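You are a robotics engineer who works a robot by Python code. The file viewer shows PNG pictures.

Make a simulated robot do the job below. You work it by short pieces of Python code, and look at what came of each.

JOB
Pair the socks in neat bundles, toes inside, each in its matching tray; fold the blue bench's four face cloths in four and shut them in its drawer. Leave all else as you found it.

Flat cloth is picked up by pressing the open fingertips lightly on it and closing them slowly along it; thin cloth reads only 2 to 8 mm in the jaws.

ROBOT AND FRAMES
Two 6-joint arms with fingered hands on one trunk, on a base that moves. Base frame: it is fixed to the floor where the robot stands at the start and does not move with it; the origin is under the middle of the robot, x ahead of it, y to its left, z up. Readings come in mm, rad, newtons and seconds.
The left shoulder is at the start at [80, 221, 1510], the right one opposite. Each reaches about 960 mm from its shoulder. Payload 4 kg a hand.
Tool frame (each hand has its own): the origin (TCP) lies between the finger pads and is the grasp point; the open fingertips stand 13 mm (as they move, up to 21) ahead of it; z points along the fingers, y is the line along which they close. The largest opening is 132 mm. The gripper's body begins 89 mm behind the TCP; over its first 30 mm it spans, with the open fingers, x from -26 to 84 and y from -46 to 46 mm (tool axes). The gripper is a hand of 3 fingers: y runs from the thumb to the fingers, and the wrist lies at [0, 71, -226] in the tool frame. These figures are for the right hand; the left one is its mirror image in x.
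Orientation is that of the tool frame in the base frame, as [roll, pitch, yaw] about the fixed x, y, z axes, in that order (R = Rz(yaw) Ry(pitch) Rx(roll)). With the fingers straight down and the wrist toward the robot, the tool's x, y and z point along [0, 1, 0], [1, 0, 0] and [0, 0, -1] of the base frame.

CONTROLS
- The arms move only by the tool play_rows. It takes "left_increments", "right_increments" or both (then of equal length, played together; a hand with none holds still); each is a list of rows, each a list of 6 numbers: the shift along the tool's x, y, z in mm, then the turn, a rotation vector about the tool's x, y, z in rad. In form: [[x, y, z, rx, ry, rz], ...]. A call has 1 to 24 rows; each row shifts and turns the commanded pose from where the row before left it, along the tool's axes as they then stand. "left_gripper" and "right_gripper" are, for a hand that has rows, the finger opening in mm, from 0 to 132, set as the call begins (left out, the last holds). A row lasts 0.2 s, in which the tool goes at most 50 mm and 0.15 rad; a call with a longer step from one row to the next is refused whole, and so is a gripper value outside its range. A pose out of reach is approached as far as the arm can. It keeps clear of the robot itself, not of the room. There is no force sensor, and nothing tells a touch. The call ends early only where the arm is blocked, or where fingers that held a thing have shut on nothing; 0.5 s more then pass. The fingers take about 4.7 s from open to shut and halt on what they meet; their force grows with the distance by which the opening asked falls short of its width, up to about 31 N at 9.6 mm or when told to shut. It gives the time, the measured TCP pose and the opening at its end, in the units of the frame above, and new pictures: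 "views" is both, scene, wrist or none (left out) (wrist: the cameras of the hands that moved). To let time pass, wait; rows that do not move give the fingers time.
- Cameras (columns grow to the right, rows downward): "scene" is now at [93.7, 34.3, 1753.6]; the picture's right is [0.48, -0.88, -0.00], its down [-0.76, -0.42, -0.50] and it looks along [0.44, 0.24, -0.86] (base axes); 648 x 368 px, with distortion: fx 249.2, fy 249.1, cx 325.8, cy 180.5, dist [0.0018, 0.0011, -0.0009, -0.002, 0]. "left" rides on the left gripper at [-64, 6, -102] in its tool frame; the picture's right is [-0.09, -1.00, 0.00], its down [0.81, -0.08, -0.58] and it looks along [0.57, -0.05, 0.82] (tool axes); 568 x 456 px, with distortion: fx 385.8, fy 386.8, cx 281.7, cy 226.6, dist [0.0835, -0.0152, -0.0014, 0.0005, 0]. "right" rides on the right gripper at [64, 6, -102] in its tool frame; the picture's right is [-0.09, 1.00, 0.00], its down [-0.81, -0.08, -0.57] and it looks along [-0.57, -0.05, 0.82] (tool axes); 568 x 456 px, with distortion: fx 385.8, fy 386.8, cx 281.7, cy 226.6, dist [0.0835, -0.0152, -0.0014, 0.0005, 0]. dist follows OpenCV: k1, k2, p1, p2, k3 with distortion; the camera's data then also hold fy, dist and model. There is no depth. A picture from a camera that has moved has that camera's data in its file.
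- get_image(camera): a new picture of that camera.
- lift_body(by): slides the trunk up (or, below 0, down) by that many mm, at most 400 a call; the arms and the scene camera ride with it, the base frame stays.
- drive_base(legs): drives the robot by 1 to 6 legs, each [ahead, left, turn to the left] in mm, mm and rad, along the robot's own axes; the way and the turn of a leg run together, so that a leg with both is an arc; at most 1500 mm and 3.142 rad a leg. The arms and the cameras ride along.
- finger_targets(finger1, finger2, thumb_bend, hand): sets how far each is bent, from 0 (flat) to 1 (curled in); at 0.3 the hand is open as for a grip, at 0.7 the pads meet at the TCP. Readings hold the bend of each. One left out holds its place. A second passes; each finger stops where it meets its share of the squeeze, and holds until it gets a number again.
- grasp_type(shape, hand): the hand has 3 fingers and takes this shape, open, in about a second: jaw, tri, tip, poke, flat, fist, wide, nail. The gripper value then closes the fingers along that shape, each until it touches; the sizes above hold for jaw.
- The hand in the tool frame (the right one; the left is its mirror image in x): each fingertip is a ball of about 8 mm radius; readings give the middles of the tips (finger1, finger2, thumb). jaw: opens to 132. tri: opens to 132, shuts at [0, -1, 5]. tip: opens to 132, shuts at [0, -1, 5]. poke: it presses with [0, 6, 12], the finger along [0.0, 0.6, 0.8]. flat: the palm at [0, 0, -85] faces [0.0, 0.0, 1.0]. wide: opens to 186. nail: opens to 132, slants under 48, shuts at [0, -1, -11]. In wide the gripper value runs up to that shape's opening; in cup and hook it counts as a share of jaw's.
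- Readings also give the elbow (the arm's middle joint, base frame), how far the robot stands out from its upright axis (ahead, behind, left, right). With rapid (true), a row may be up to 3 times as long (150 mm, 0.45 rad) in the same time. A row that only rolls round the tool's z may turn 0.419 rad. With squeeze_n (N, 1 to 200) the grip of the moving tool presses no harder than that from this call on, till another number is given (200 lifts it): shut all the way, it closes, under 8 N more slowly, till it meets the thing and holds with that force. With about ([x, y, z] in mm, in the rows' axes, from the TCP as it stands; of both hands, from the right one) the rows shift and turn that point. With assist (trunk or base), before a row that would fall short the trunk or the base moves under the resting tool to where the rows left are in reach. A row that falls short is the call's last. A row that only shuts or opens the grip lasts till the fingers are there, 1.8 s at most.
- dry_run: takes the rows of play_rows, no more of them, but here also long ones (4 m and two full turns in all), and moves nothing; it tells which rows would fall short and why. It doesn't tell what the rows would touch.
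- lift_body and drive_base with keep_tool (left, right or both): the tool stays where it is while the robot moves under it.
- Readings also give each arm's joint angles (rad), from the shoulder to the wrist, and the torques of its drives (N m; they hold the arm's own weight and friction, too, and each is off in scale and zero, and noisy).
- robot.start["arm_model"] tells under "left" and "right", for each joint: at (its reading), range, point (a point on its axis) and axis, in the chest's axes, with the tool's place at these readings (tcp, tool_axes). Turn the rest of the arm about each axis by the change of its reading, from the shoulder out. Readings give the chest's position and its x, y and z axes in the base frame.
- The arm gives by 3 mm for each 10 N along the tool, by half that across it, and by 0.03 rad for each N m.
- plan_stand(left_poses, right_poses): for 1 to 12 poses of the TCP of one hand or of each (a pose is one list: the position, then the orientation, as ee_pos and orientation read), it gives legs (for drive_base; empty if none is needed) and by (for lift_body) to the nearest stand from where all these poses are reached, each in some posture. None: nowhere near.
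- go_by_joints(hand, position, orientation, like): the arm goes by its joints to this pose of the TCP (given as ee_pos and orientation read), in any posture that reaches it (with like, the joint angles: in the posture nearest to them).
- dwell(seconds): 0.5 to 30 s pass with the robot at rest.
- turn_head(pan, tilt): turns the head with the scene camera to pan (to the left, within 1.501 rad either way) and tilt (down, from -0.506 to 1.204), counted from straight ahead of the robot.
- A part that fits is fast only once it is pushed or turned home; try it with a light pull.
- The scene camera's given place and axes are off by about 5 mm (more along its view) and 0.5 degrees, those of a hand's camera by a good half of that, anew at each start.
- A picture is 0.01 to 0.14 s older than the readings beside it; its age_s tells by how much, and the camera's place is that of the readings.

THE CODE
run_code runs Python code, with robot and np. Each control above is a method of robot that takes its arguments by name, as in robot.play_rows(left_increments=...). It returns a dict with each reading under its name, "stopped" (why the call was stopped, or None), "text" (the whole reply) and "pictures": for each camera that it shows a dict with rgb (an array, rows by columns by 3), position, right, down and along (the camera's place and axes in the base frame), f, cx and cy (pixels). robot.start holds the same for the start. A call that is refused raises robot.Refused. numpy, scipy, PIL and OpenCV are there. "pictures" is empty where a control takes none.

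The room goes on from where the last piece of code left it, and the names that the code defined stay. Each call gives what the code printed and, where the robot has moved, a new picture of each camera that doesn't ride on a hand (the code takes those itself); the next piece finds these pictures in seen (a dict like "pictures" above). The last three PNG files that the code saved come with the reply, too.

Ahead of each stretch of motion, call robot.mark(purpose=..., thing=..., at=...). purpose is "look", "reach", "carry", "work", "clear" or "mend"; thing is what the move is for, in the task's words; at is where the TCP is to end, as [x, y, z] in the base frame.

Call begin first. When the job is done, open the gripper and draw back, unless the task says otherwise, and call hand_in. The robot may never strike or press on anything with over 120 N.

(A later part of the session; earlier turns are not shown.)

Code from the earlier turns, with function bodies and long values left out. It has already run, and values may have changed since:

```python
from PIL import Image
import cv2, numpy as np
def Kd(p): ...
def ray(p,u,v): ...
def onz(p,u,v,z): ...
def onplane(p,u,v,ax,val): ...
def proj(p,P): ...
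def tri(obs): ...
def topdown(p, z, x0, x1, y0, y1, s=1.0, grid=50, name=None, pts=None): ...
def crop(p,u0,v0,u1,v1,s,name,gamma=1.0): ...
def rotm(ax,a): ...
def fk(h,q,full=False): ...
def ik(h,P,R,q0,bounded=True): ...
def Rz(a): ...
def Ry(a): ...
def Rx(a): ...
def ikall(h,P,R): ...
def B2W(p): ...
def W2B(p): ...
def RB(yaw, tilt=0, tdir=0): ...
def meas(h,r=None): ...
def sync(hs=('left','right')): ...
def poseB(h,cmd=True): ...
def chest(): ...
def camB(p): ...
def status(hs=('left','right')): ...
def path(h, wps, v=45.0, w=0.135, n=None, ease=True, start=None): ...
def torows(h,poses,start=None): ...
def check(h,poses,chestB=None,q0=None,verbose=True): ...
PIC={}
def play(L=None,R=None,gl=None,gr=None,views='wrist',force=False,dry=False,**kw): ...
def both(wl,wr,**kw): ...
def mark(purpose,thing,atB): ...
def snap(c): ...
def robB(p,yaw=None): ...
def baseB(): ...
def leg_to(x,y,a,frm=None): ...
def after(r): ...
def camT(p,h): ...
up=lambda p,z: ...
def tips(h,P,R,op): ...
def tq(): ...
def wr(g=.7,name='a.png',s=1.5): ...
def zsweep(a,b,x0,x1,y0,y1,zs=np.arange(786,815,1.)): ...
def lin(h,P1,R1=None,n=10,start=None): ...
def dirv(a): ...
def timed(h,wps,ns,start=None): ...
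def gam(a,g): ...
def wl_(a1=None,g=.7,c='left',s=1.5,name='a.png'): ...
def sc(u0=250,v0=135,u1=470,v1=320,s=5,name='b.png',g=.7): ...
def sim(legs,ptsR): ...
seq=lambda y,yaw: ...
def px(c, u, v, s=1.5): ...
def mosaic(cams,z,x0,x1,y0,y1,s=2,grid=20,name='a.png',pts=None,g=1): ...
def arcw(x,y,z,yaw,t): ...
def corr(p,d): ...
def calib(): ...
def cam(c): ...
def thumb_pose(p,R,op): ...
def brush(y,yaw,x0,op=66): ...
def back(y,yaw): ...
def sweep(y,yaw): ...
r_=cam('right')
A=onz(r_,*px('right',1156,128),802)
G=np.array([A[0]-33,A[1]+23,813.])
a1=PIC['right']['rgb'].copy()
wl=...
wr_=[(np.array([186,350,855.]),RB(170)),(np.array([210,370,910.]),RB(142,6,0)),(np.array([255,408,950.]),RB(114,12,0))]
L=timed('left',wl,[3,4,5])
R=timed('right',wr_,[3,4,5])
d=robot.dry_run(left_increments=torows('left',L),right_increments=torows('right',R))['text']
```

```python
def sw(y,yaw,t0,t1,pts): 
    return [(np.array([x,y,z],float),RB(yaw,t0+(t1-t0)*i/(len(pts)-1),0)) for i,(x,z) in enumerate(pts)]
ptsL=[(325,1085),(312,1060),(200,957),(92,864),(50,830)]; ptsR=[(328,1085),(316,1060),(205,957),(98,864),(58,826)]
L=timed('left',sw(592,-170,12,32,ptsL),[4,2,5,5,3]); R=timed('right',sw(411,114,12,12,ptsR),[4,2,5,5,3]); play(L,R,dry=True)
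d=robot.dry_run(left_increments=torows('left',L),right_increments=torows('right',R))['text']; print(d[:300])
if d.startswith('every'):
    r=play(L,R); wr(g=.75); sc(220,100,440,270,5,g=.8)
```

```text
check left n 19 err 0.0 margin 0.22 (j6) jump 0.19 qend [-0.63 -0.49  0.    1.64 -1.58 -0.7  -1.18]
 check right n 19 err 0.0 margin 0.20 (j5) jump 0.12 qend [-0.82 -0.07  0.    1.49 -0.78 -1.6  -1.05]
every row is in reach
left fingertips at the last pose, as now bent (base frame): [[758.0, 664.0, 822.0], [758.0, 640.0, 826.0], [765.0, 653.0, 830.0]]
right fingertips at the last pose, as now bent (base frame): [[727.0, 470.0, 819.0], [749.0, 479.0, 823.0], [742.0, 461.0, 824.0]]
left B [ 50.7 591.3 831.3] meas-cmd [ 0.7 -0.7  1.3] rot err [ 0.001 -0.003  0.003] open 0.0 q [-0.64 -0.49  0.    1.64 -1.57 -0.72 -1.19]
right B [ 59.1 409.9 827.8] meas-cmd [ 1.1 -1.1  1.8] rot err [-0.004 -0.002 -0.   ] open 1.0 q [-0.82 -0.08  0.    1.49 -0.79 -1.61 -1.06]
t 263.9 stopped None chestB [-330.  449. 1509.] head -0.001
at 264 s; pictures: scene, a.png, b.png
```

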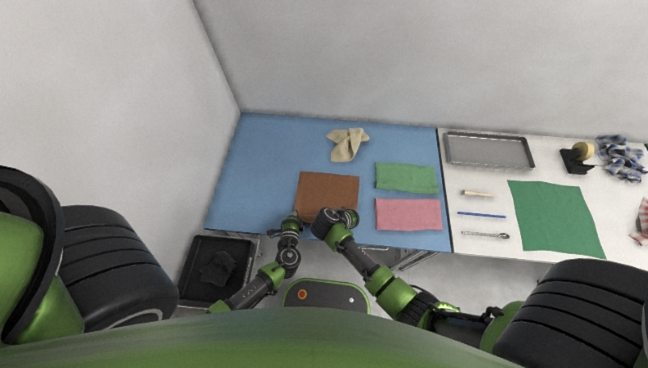

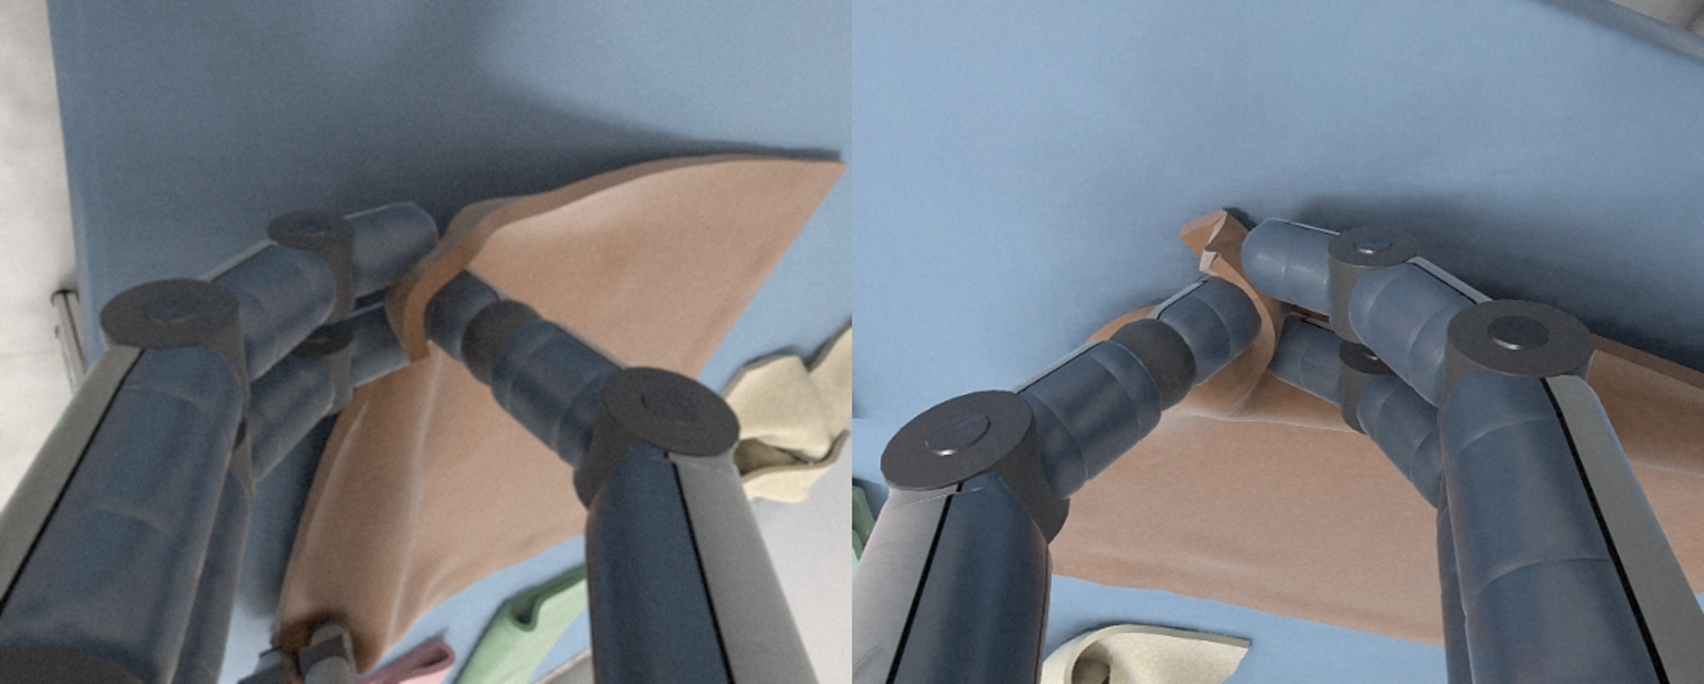

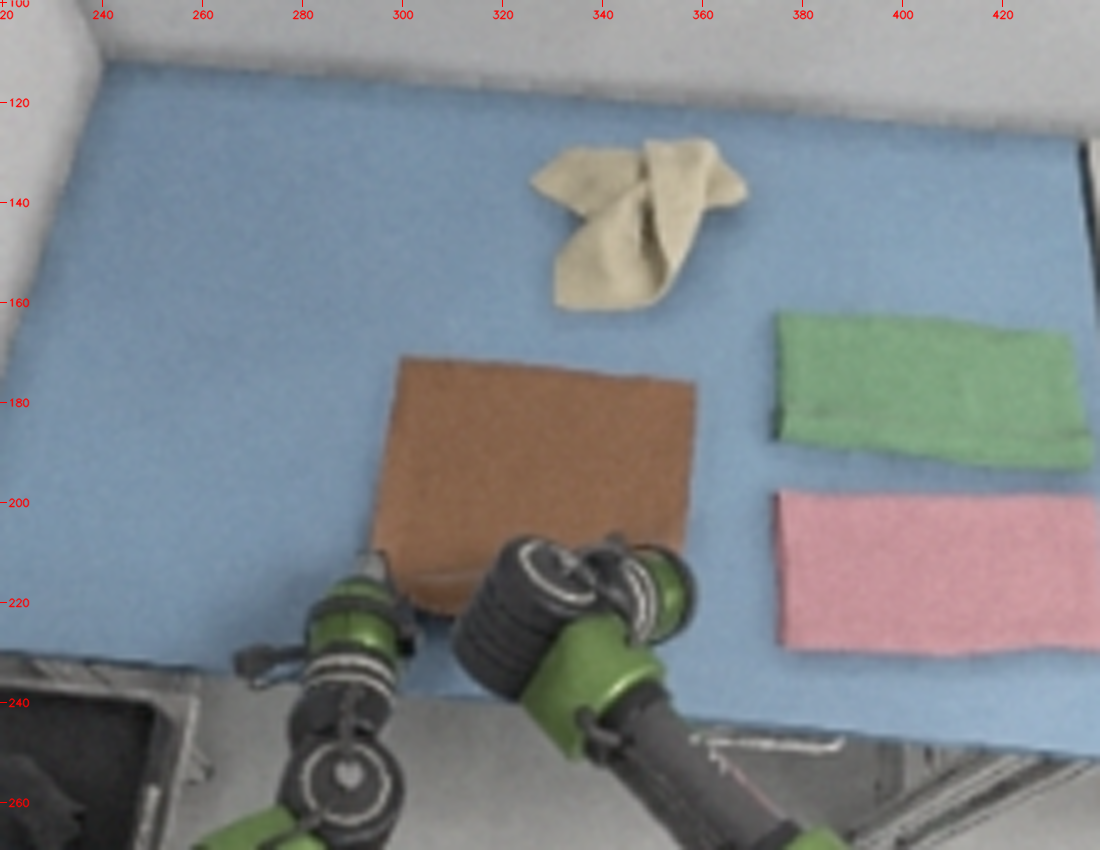

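```python
PL,RL=poseB('left'); PR,RR=poseB('right')
mark('clear','brown face cloth',(40,600,880))
L=timed('left',[(PL+[-1,1,1],RL),(PL+[-12,8,8],RL),(PL+[-15,10,55],RB(-170,20,0)),(np.array([160,590,915.]),RB(-168))],[3,2,2,6])
R=timed('right',[(PR+[0,-3,1],RR),(PR+[-2,-14,8],RR),(PR+[0,-25,55],RB(124,10,0)),(np.array([160,385,915.]),RB(176))],[3,2,2,7])
play(L,R,dry=True)
r=play(L,R,gl=34,gr=34); wr(g=.75); snap('scene')
l=cam('left'); r_=cam('right'); s=cam('scene')
mosaic([s,l,r_],802,0,340,330,660,s=1.8,name='b.png',g=.8)
```

```text
check left n 14 err 0.0 margin 0.40 (j6) jump 0.36 qend [-0.26 -0.07  0.    1.77 -0.34 -1.09 -2.6 ]
 check right n 14 err 0.0 margin 0.41 (j5) jump 0.19 qend [-0.45 -0.01  0.    1.71 -0.36 -1.1  -2.56]
left B [159.3 590.8 915.8] meas-cmd [-0.7  0.8  0.8] rot err [0.002 0.002 0.007] open 34.7 q [-0.27 -0.08  0.    1.79 -0.34 -1.1  -2.6 ]
right B [159.3 382.2 915.5] meas-cmd [-0.7 -2.8  0.5] rot err [-0.005  0.004  0.002] open 35.4 q [-0.44 -0.02  0.    1.72 -0.36 -1.1  -2.57]
t 268.6 stopped None chestB [-329.  449. 1509.] head -0.001
at 269 s; pictures: scene, a.png, b.png
```

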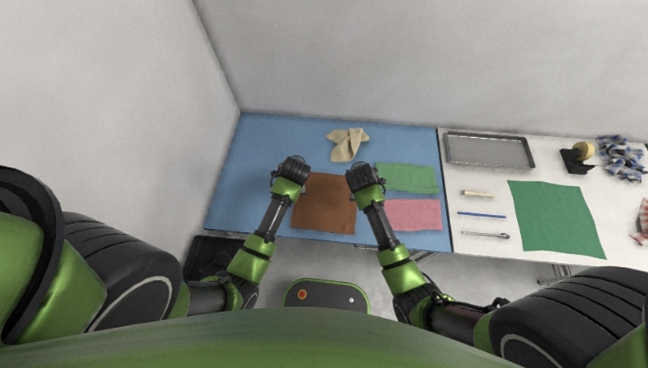

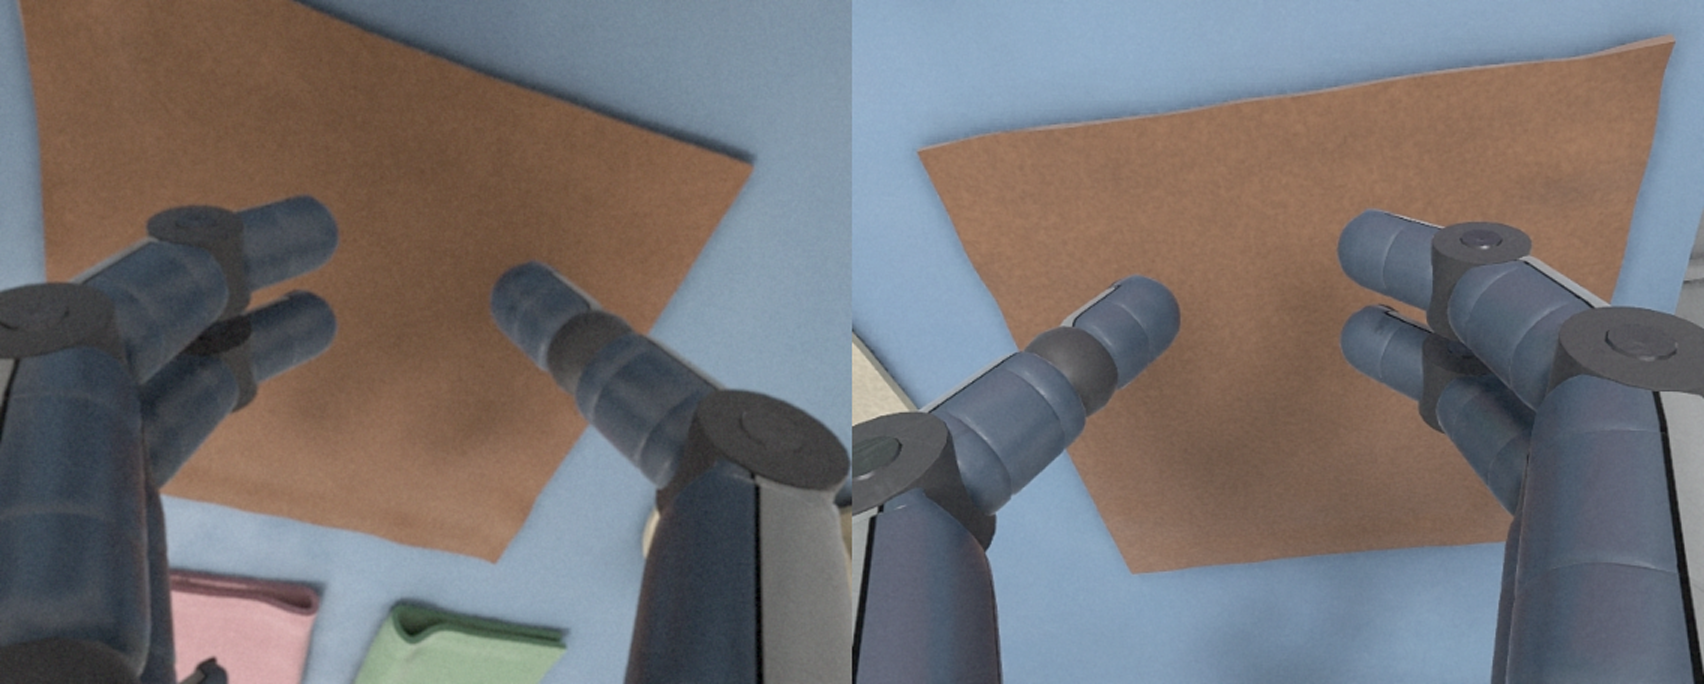

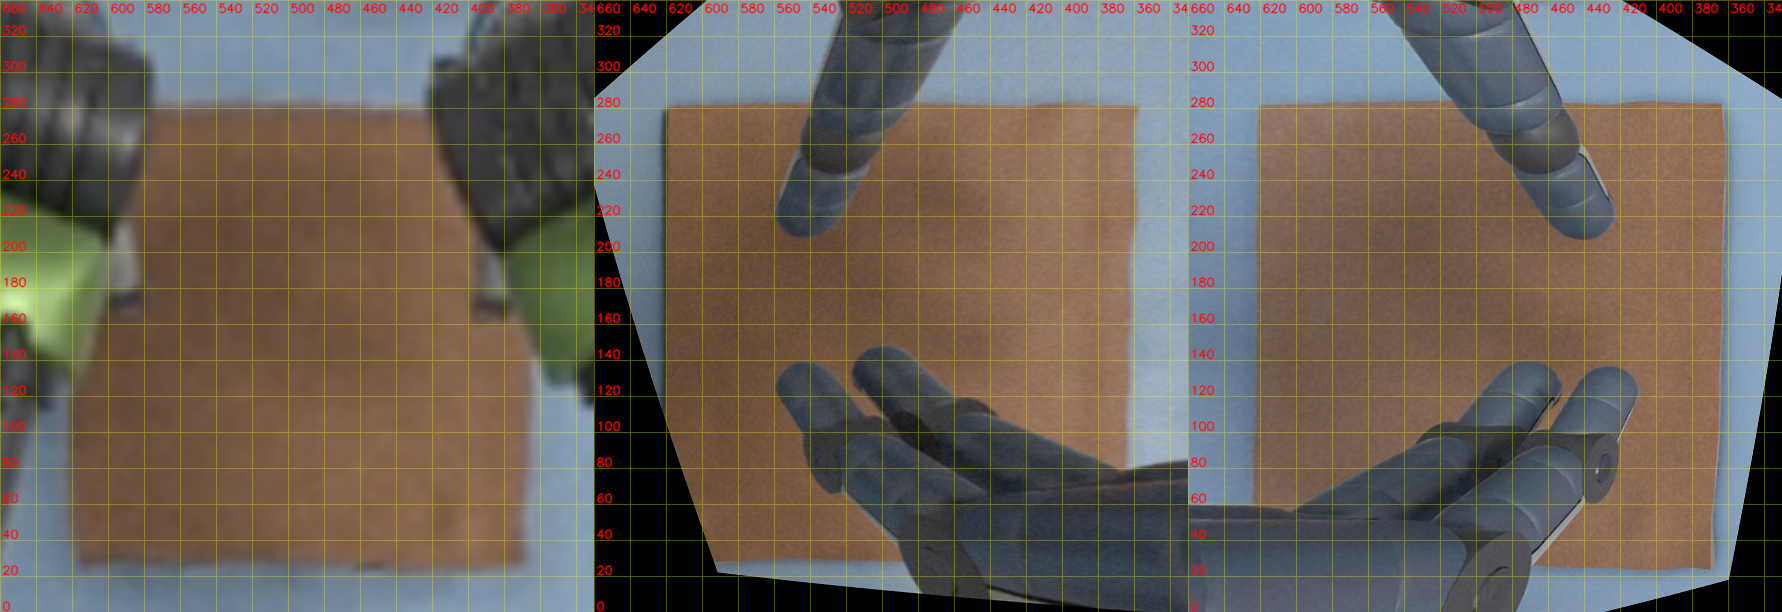

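```python
GL=np.array([157,594,813.]); GR=np.array([156,393,813.]); YL=-177; YR=179
L=timed('left',[(up(GL,830),RB(YL)),(GL,RB(YL))],[4,3]); R=timed('right',[(up(GR,830),RB(YR)),(GR,RB(YR))],[4,3])
play(L,R,dry=True)
mark('reach','brown face cloth',GL)
r=play(L,R,gl=42,gr=42,views=None)
mark('work','brown face cloth',(50,594,831))
r=play(lin('left',GL,n=10),lin('right',GR,n=10),gl=0,gr=0); tq(); wr(g=.75,name='b.png',s=1)
wl=[arcw(162,594,860,YL,0),arcw(185,594,925,YL,3),arcw(212,594,958,-177,6)]
wr_=[arcw(161,393,860,YR,0),arcw(185,393,925,YR,3),arcw(212,393,958,178,6)]
L=timed('left',wl,[3,3,3]); R=timed('right',wr_,[3,3,3])
r=play(L,R); wr(g=.75)
```

```text
check left n 7 err 0.0 margin 0.26 (j6) jump 0.10 qend [-0.23 -0.06  0.    1.46 -0.27 -0.74 -2.73]
 check right n 7 err 0.0 margin 0.47 (j6) jump 0.10 qend [-0.46  0.02  0.    1.37 -0.42 -0.8  -2.46]
left B [157.  594.7 816.7] meas-cmd [0.  0.7 3.7] rot err [0.003 0.004 0.   ] open 42.8 q [-0.23 -0.06  0.    1.48 -0.26 -0.76 -2.73]
right B [155.1 389.8 816.4] meas-cmd [-0.9 -3.2  3.4] rot err [-0.007  0.002  0.002] open 43.5 q [-0.46  0.01  0.    1.4  -0.42 -0.82 -2.48]
t 270.6 stopped None chestB [-331.  449. 1510.] head -0.001
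left B [157.7 594.  816.4] meas-cmd [0.7 0.  3.4] rot err [-0.     0.002  0.   ] open 5.8 q [-0.23 -0.06  0.    1.48 -0.26 -0.76 -2.73]
right B [155.6 390.7 815.5] meas-cmd [-0.4 -2.3  2.5] rot err [-0.002  0.001  0.002] open 6.5 q [-0.46  0.01  0.    1.4  -0.42 -0.81 -2.47]
t 275.2 stopped None chestB [-330.  449. 1509.] head -0.001
tq [1.71, 5.8, -1.21, 4.06, -0.5, -0.07, -0.25] [0.93, 5.98, 0.16, 5.57, -0.73, 0.03, 0.0]
tips [[-11.9, 9.2, 4.1], [11.6, 6.3, 4.2], [0.2, -8.1, 2.3]] [[12.3, 7.0, 2.9], [-11.4, 7.3, 3.9], [-0.3, -7.8, 2.6]]
left B [211.3 594.5 958.4] meas-cmd [-0.7  0.5  0.4] rot err [ 0.005  0.003 -0.001] open 5.4 q [-0.21 -0.01  0.    1.82 -0.22 -1.03 -2.84]
right B [211.3 390.9 958. ] meas-cmd [-0.7 -2.1  0. ] rot err [-0.     0.009  0.006] open 6.1 q [-0.42  0.06  0.    1.73 -0.36 -1.08 -2.64]
t 277.5 stopped None chestB [-328.  449. 1509.] head -0.001
at 278 s; pictures: scene, b.png, a.png
```

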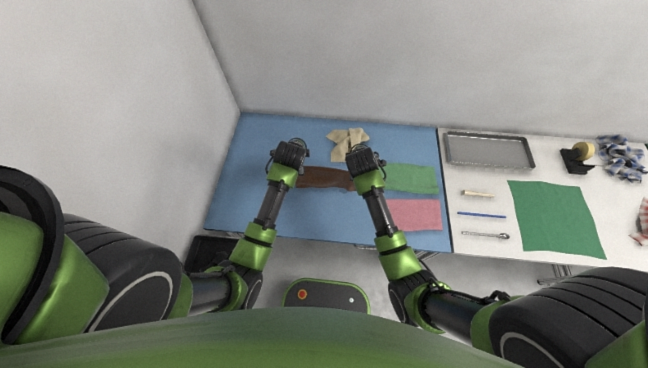

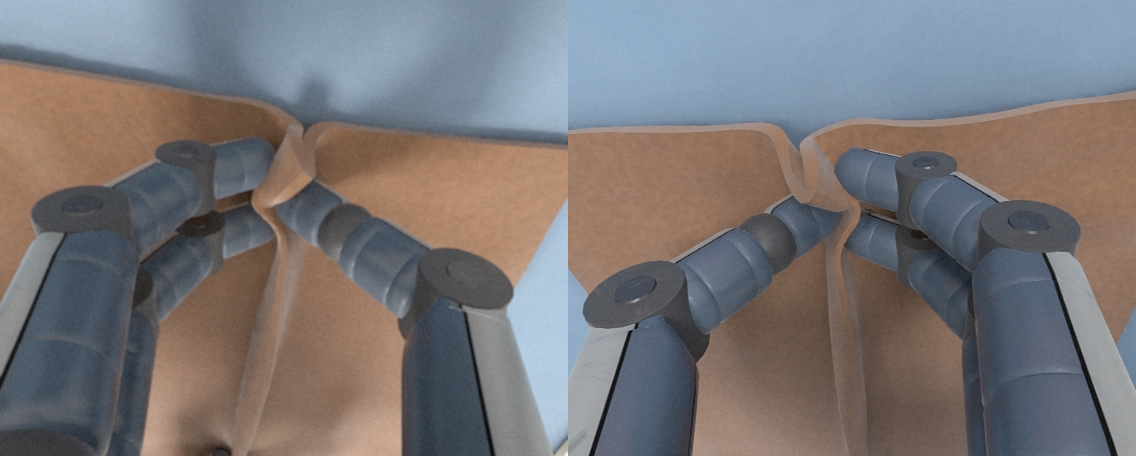

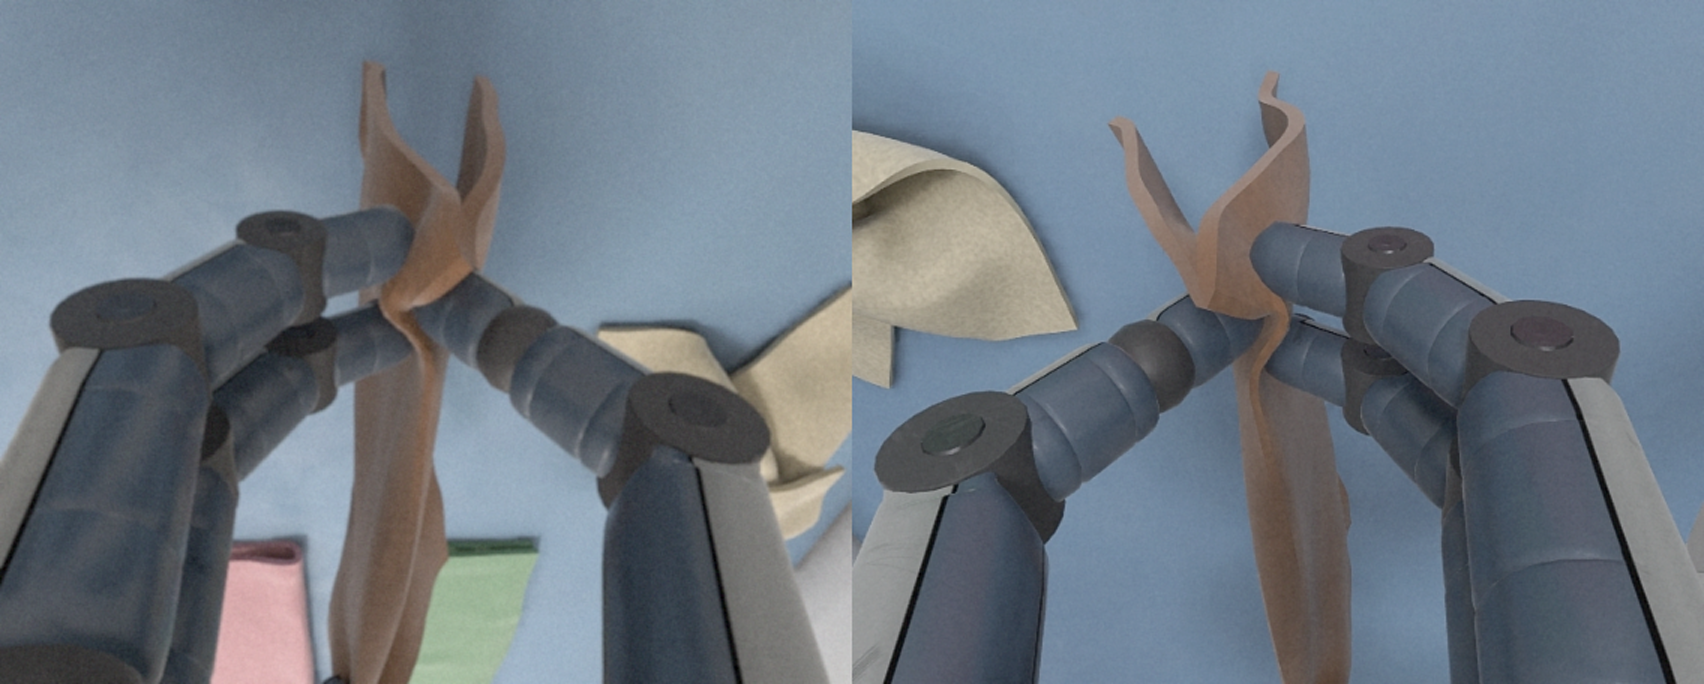

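```python
def sweep(y,yaw,x0): return [arcw(x0+136,y,932,yaw,10),arcw(x0+63,y,872,yaw,20),arcw(x0+16,y,842,yaw,27),arcw(x0,y,831,yaw,30)]
L=timed('left',sweep(594,-177,50),[2,3,2,2]); R=timed('right',sweep(393,178,50),[2,3,2,2]); play(L,R,dry=True)
r=play(L,R); wr(g=.75,name='b.png',s=1)
mark('clear','brown face cloth',(150,600,930))
L=timed('left',[arcw(50,594,832,-177,30),arcw(42,594,842,-177,28),arcw(50,598,900,-175,14),arcw(170,605,935,-172,4)],[3,2,3,4])
R=timed('right',[arcw(50,393,832,178,30),arcw(42,393,842,178,28),arcw(50,388,900,176,14),arcw(170,370,935,176,4)],[3,2,3,4])
r=play(L,R,gl=28,gr=28); wr(g=.75)
```

```text
check left n 9 err 0.0 margin 0.19 (j6) jump 0.36 qend [-0.55 -0.51  0.    1.67 -1.57 -0.55 -1.32]
 check right n 9 err 0.0 margin 0.43 (j6) jump 0.24 qend [-0.93 -0.36  0.    1.58 -1.4  -0.89 -1.37]
left B [ 49.4 593.9 831.9] meas-cmd [-0.6 -0.1  0.9] rot err [ 0.003 -0.002  0.003] open 5.4 q [-0.57 -0.51  0.    1.67 -1.57 -0.57 -1.32]
right B [ 49.7 390.3 832.2] meas-cmd [-0.3 -2.7  1.2] rot err [0.001 0.002 0.001] open 6.1 q [-0.92 -0.37  0.    1.59 -1.4  -0.88 -1.38]
t 283.6 stopped None chestB [-330.  449. 1509.] head -0.001
left B [169.4 605.7 936.1] meas-cmd [-0.6  0.7  1.1] rot err [0.008 0.002 0.003] open 27.5 q [-0.22 -0.11  0.    1.86 -0.29 -1.04 -2.72]
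right B [169.8 367.  935.4] meas-cmd [-0.2 -3.   0.4] rot err [0.    0.005 0.005] open 28.9 q [-0.41 -0.05  0.    1.8  -0.36 -1.07 -2.61]
t 287.3 stopped None chestB [-327.  449. 1509.] head -0.001
at 287 s; pictures: scene, b.png, a.png
```

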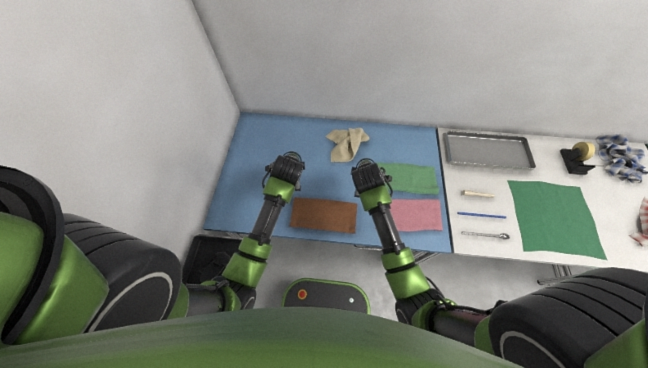

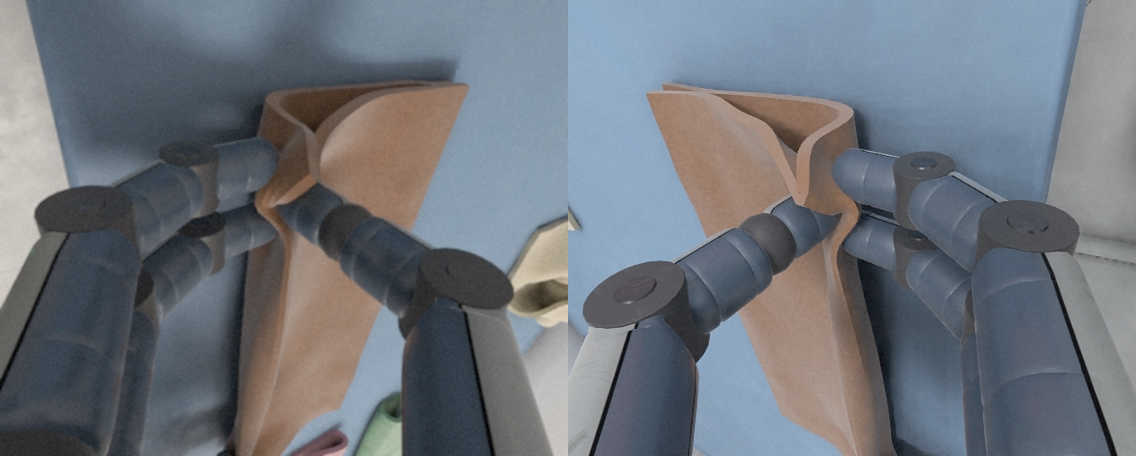

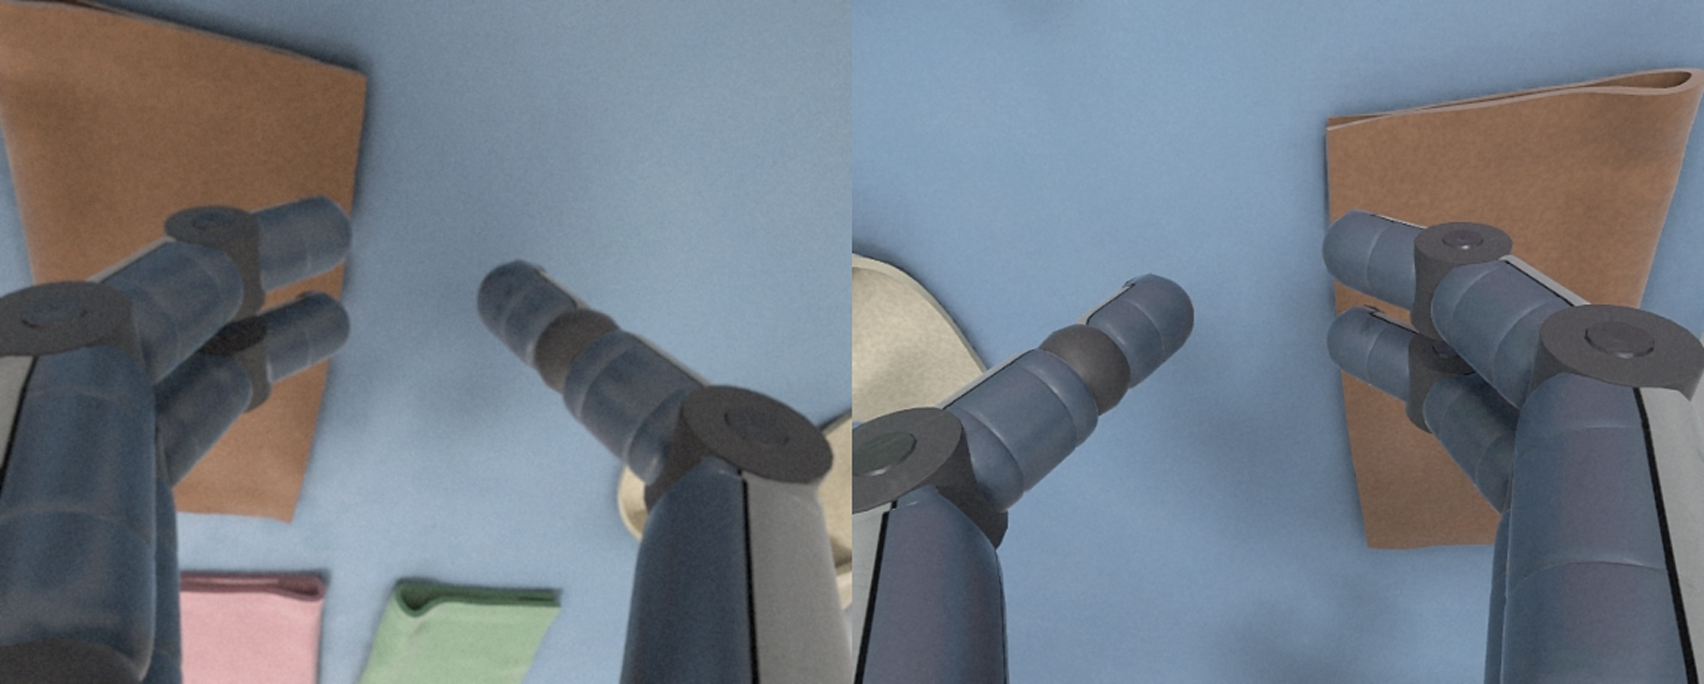

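```python
snap('left');snap('right');snap('scene')
wr(.7,'a.png')
Image.fromarray(cv2.resize(gam(PIC['scene']['rgb'],.8),None,fx=2.5,fy=2.5,interpolation=cv2.INTER_CUBIC)).save('b.png')
mosaic([cam('scene')],803,0,600,0,700,s=1.6,grid=50,name='c.png',g=.8)
print(baseB()); print(poseB('left')[0],poseB('right')[0])
```

```text
(np.float64(-326.399442485838), np.float64(450.36391279157135), -0.0010000000000000009)
[170. 605. 935.] [170. 370. 935.]
at 287 s; pictures: a.png, b.png, c.png
```

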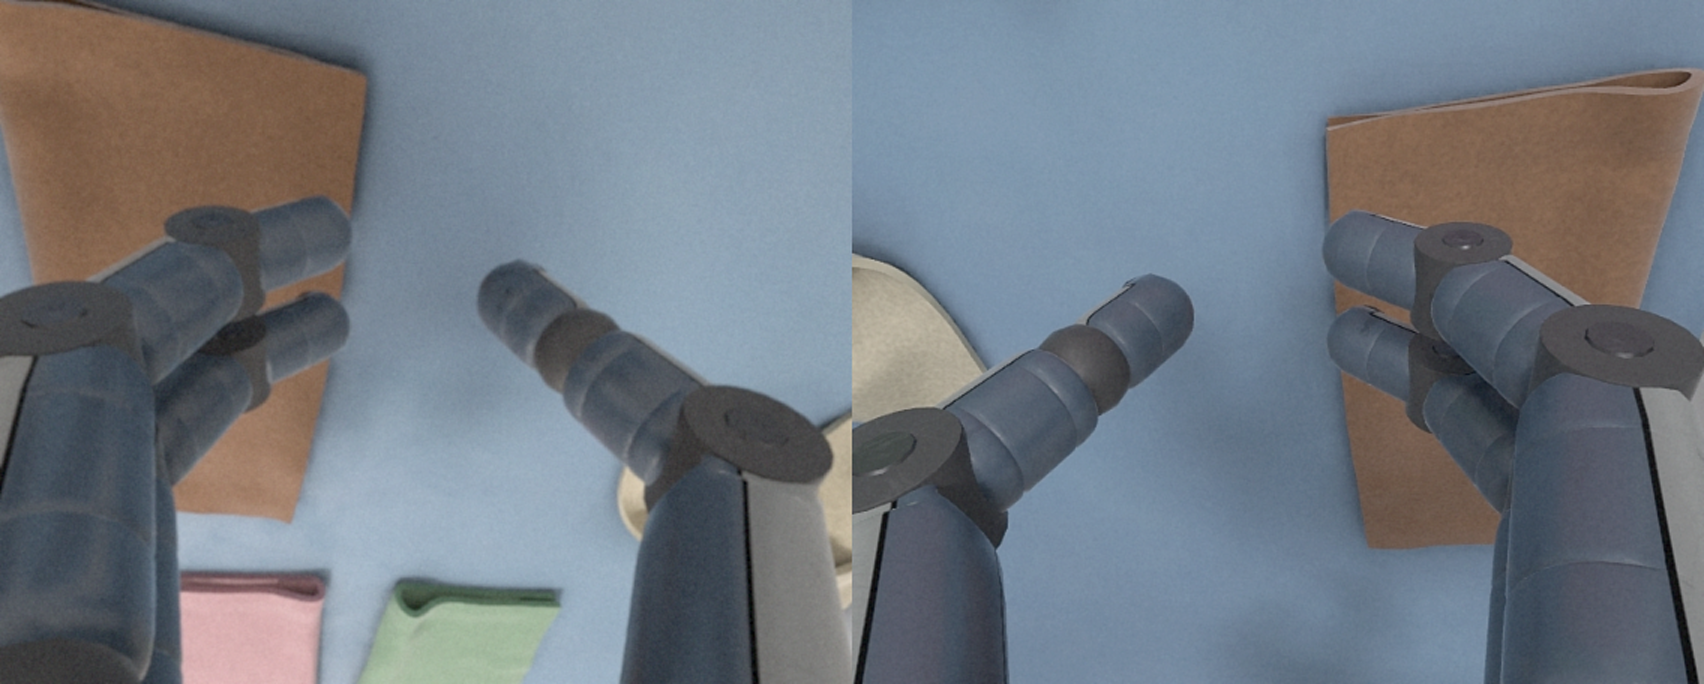

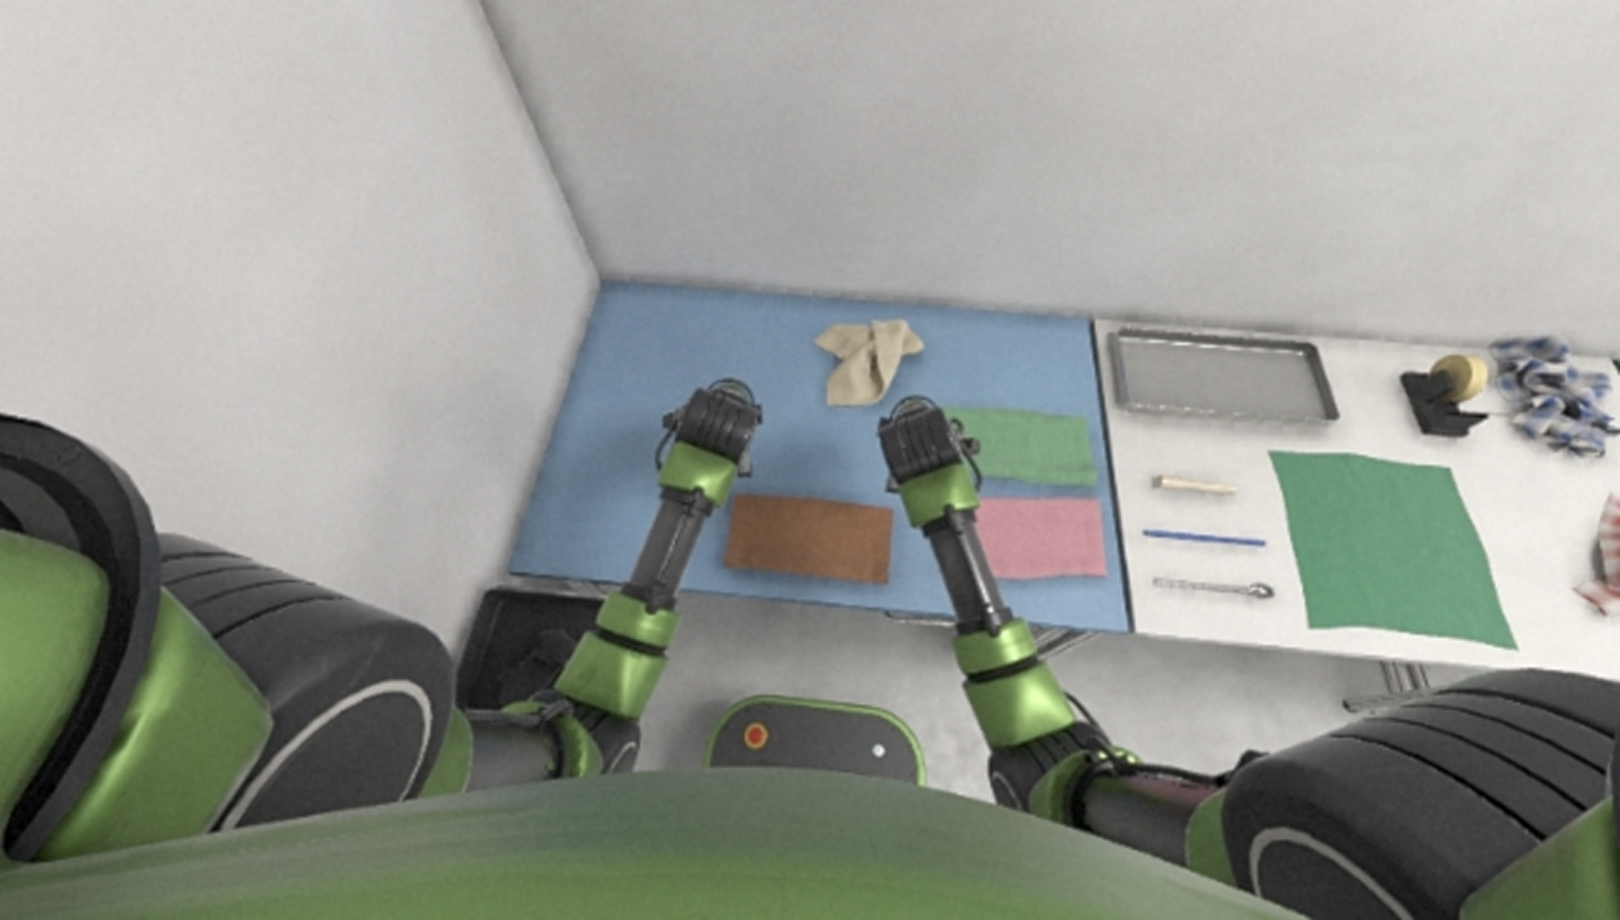

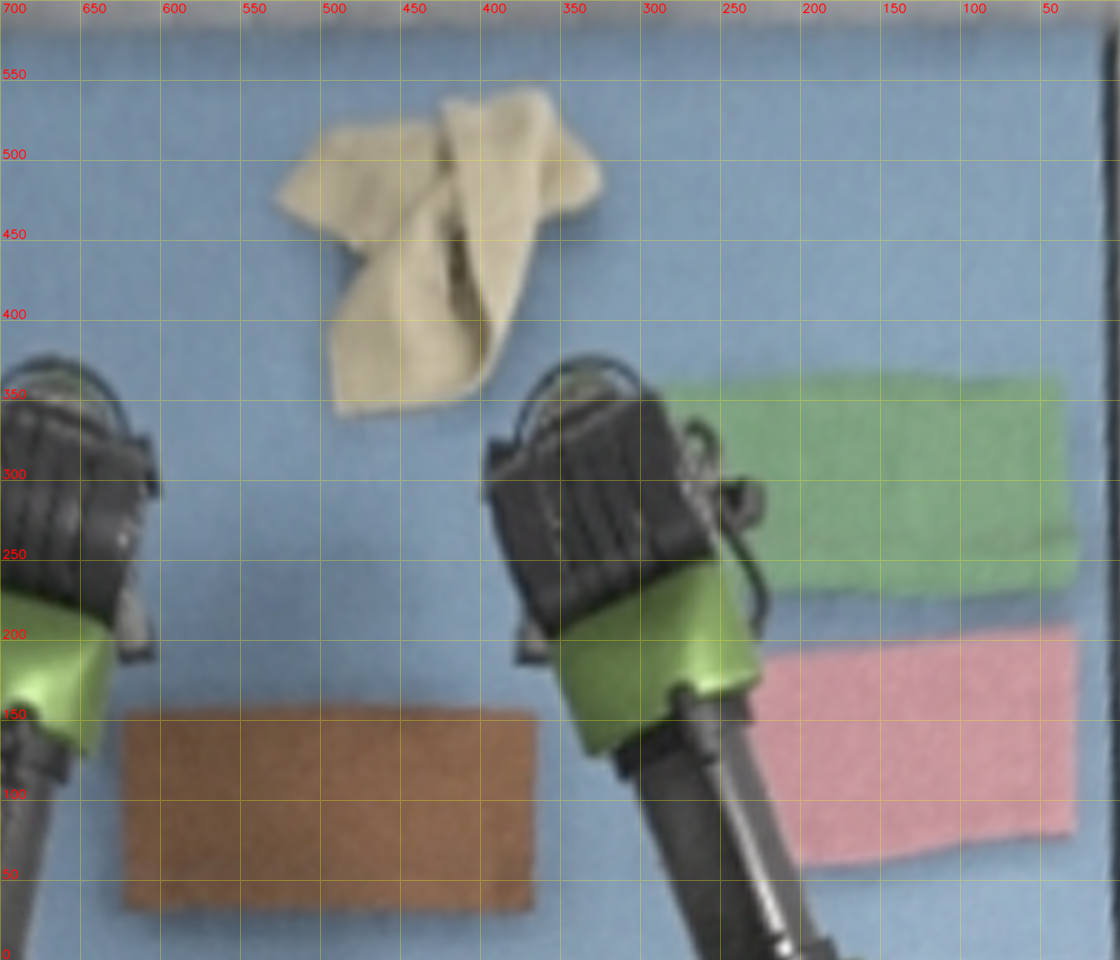

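```python
mark('reach','beige face cloth',[300,605,935])
r=robot.drive_base(legs=[leg_to(-197,450,0)]); after(r)
snap('left');snap('right'); wr(.8,'a.png')
sc(310,110,400,180,12,g=.9)
```

```text
base [-199.72   447.943    0.001]
left B [297.  604.7 936.5] meas-cmd [0. 0. 0.] rot err [0. 0. 0.] open 27.5 q [-0.22 -0.11  0.    1.86 -0.29 -1.03 -2.72]
right B [297.4 365.8 936. ] meas-cmd [0. 0. 0.] rot err [0. 0. 0.] open 28.9 q [-0.41 -0.05  0.    1.8  -0.36 -1.07 -2.6 ]
t 289.5 stopped None chestB [-201.  447. 1509.] head 0.001
at 289 s; pictures: scene, a.png, b.png
```

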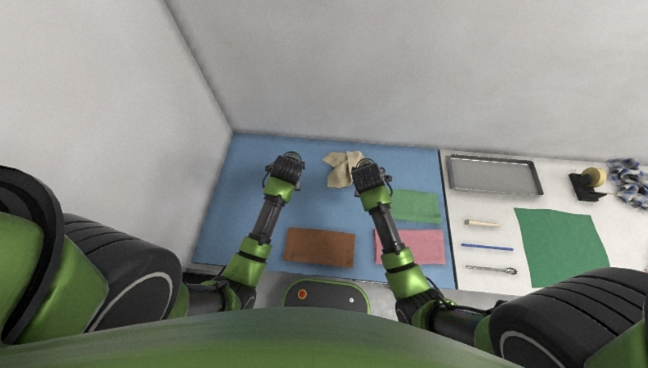

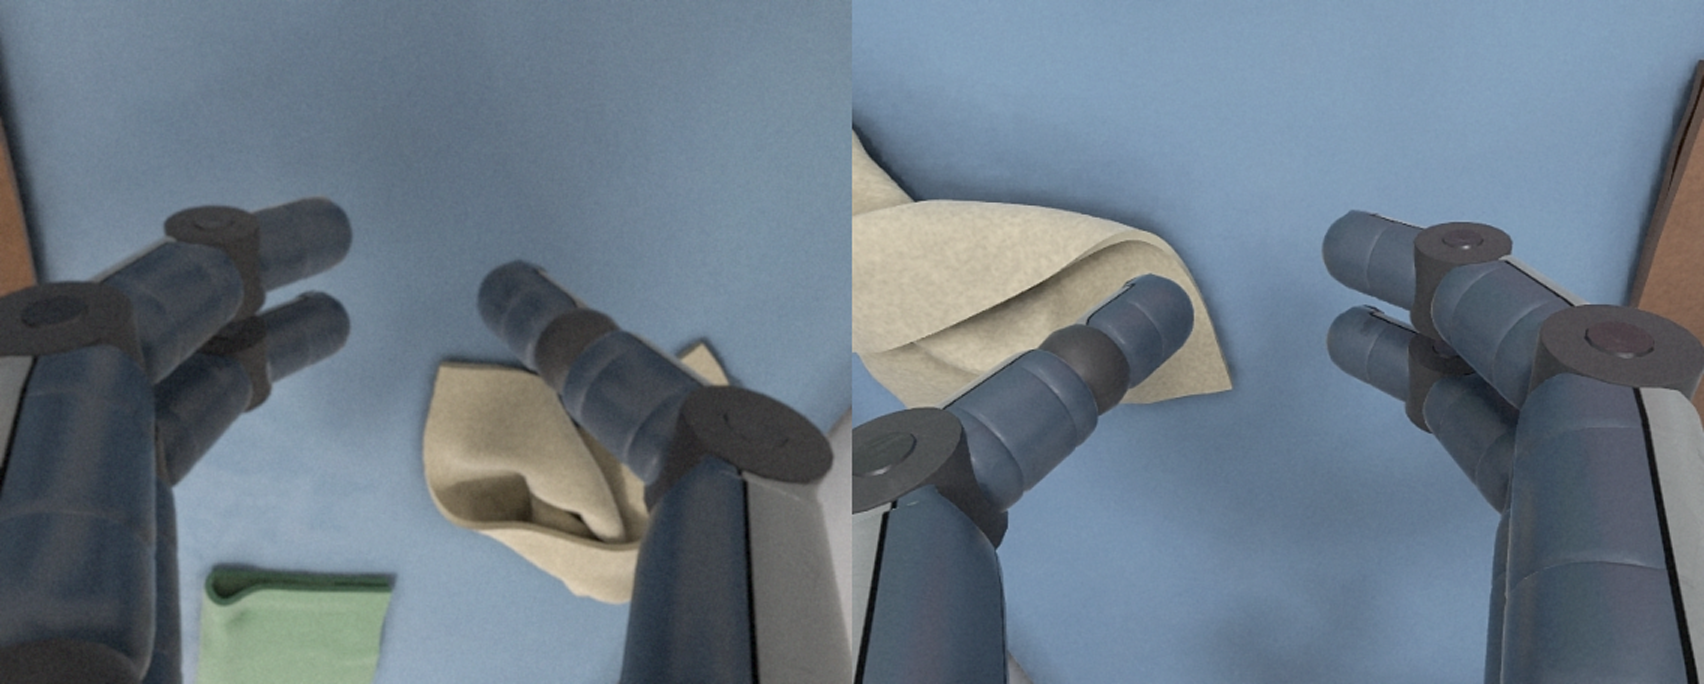

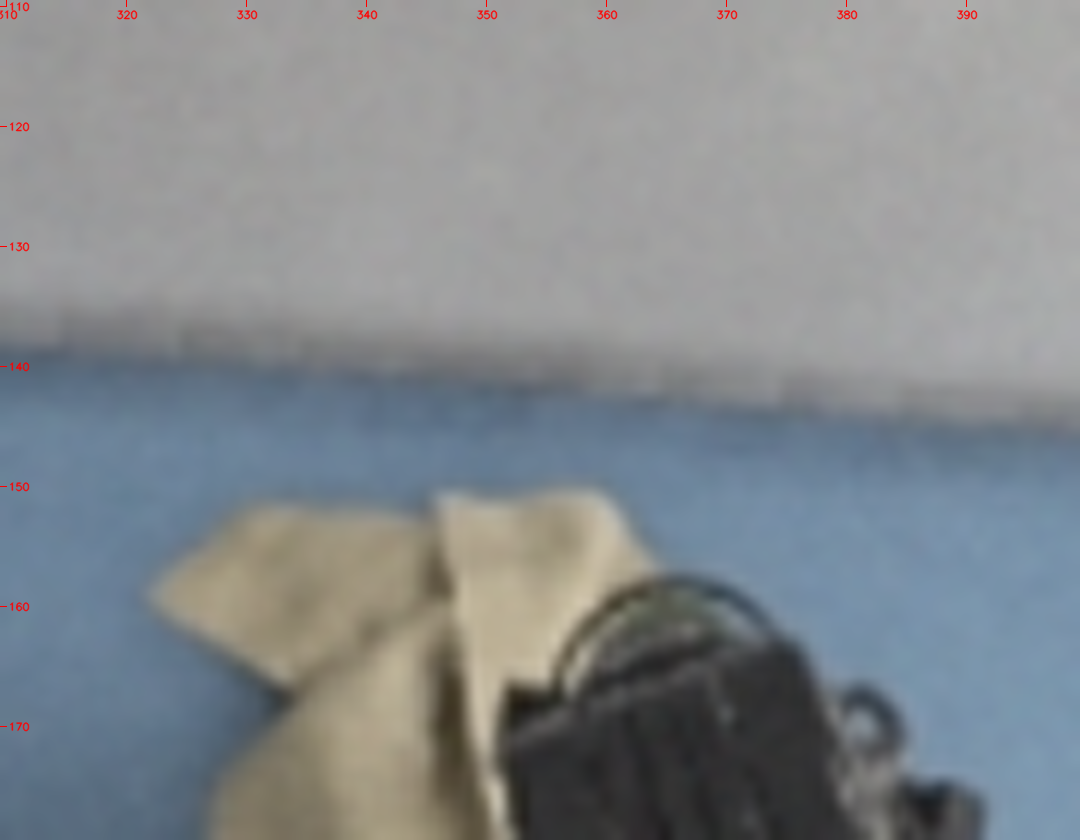

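```python
PL0,PR0=cam('left'),cam('right'); PS0=cam('scene')
mark('reach','beige face cloth',[430,570,930])
L,R=both([arcw(430,575,930,-175,12)],[arcw(455,355,930,172,14)])
play(L,R,gl=70,gr=70,dry=True)
play(L,R,gl=70,gr=70)
wr(.85,'a.png')
```

```text
check left n 5 err 0.0 margin 0.28 (j6) jump 0.11 qend [-0.22  0.18  0.    1.47 -0.32 -0.79 -2.7 ]
 check right n 5 err 0.0 margin 0.40 (j6) jump 0.13 qend [-0.3   0.26  0.    1.34 -0.48 -0.77 -2.49]
left B [430.6 574.7 928.8] meas-cmd [ 0.6 -0.3 -1.2] rot err [ 0.003  0.003 -0.003] open 69.7 q [-0.22  0.17  0.    1.48 -0.33 -0.79 -2.7 ]
right B [455.5 355.  929.6] meas-cmd [ 0.5  0.  -0.4] rot err [ 0.    -0.001 -0.001] open 69.4 q [-0.3   0.25  0.    1.36 -0.48 -0.77 -2.49]
t 290.9 stopped None chestB [-198.  447. 1509.] head 0.001
at 291 s; pictures: scene, a.png
```

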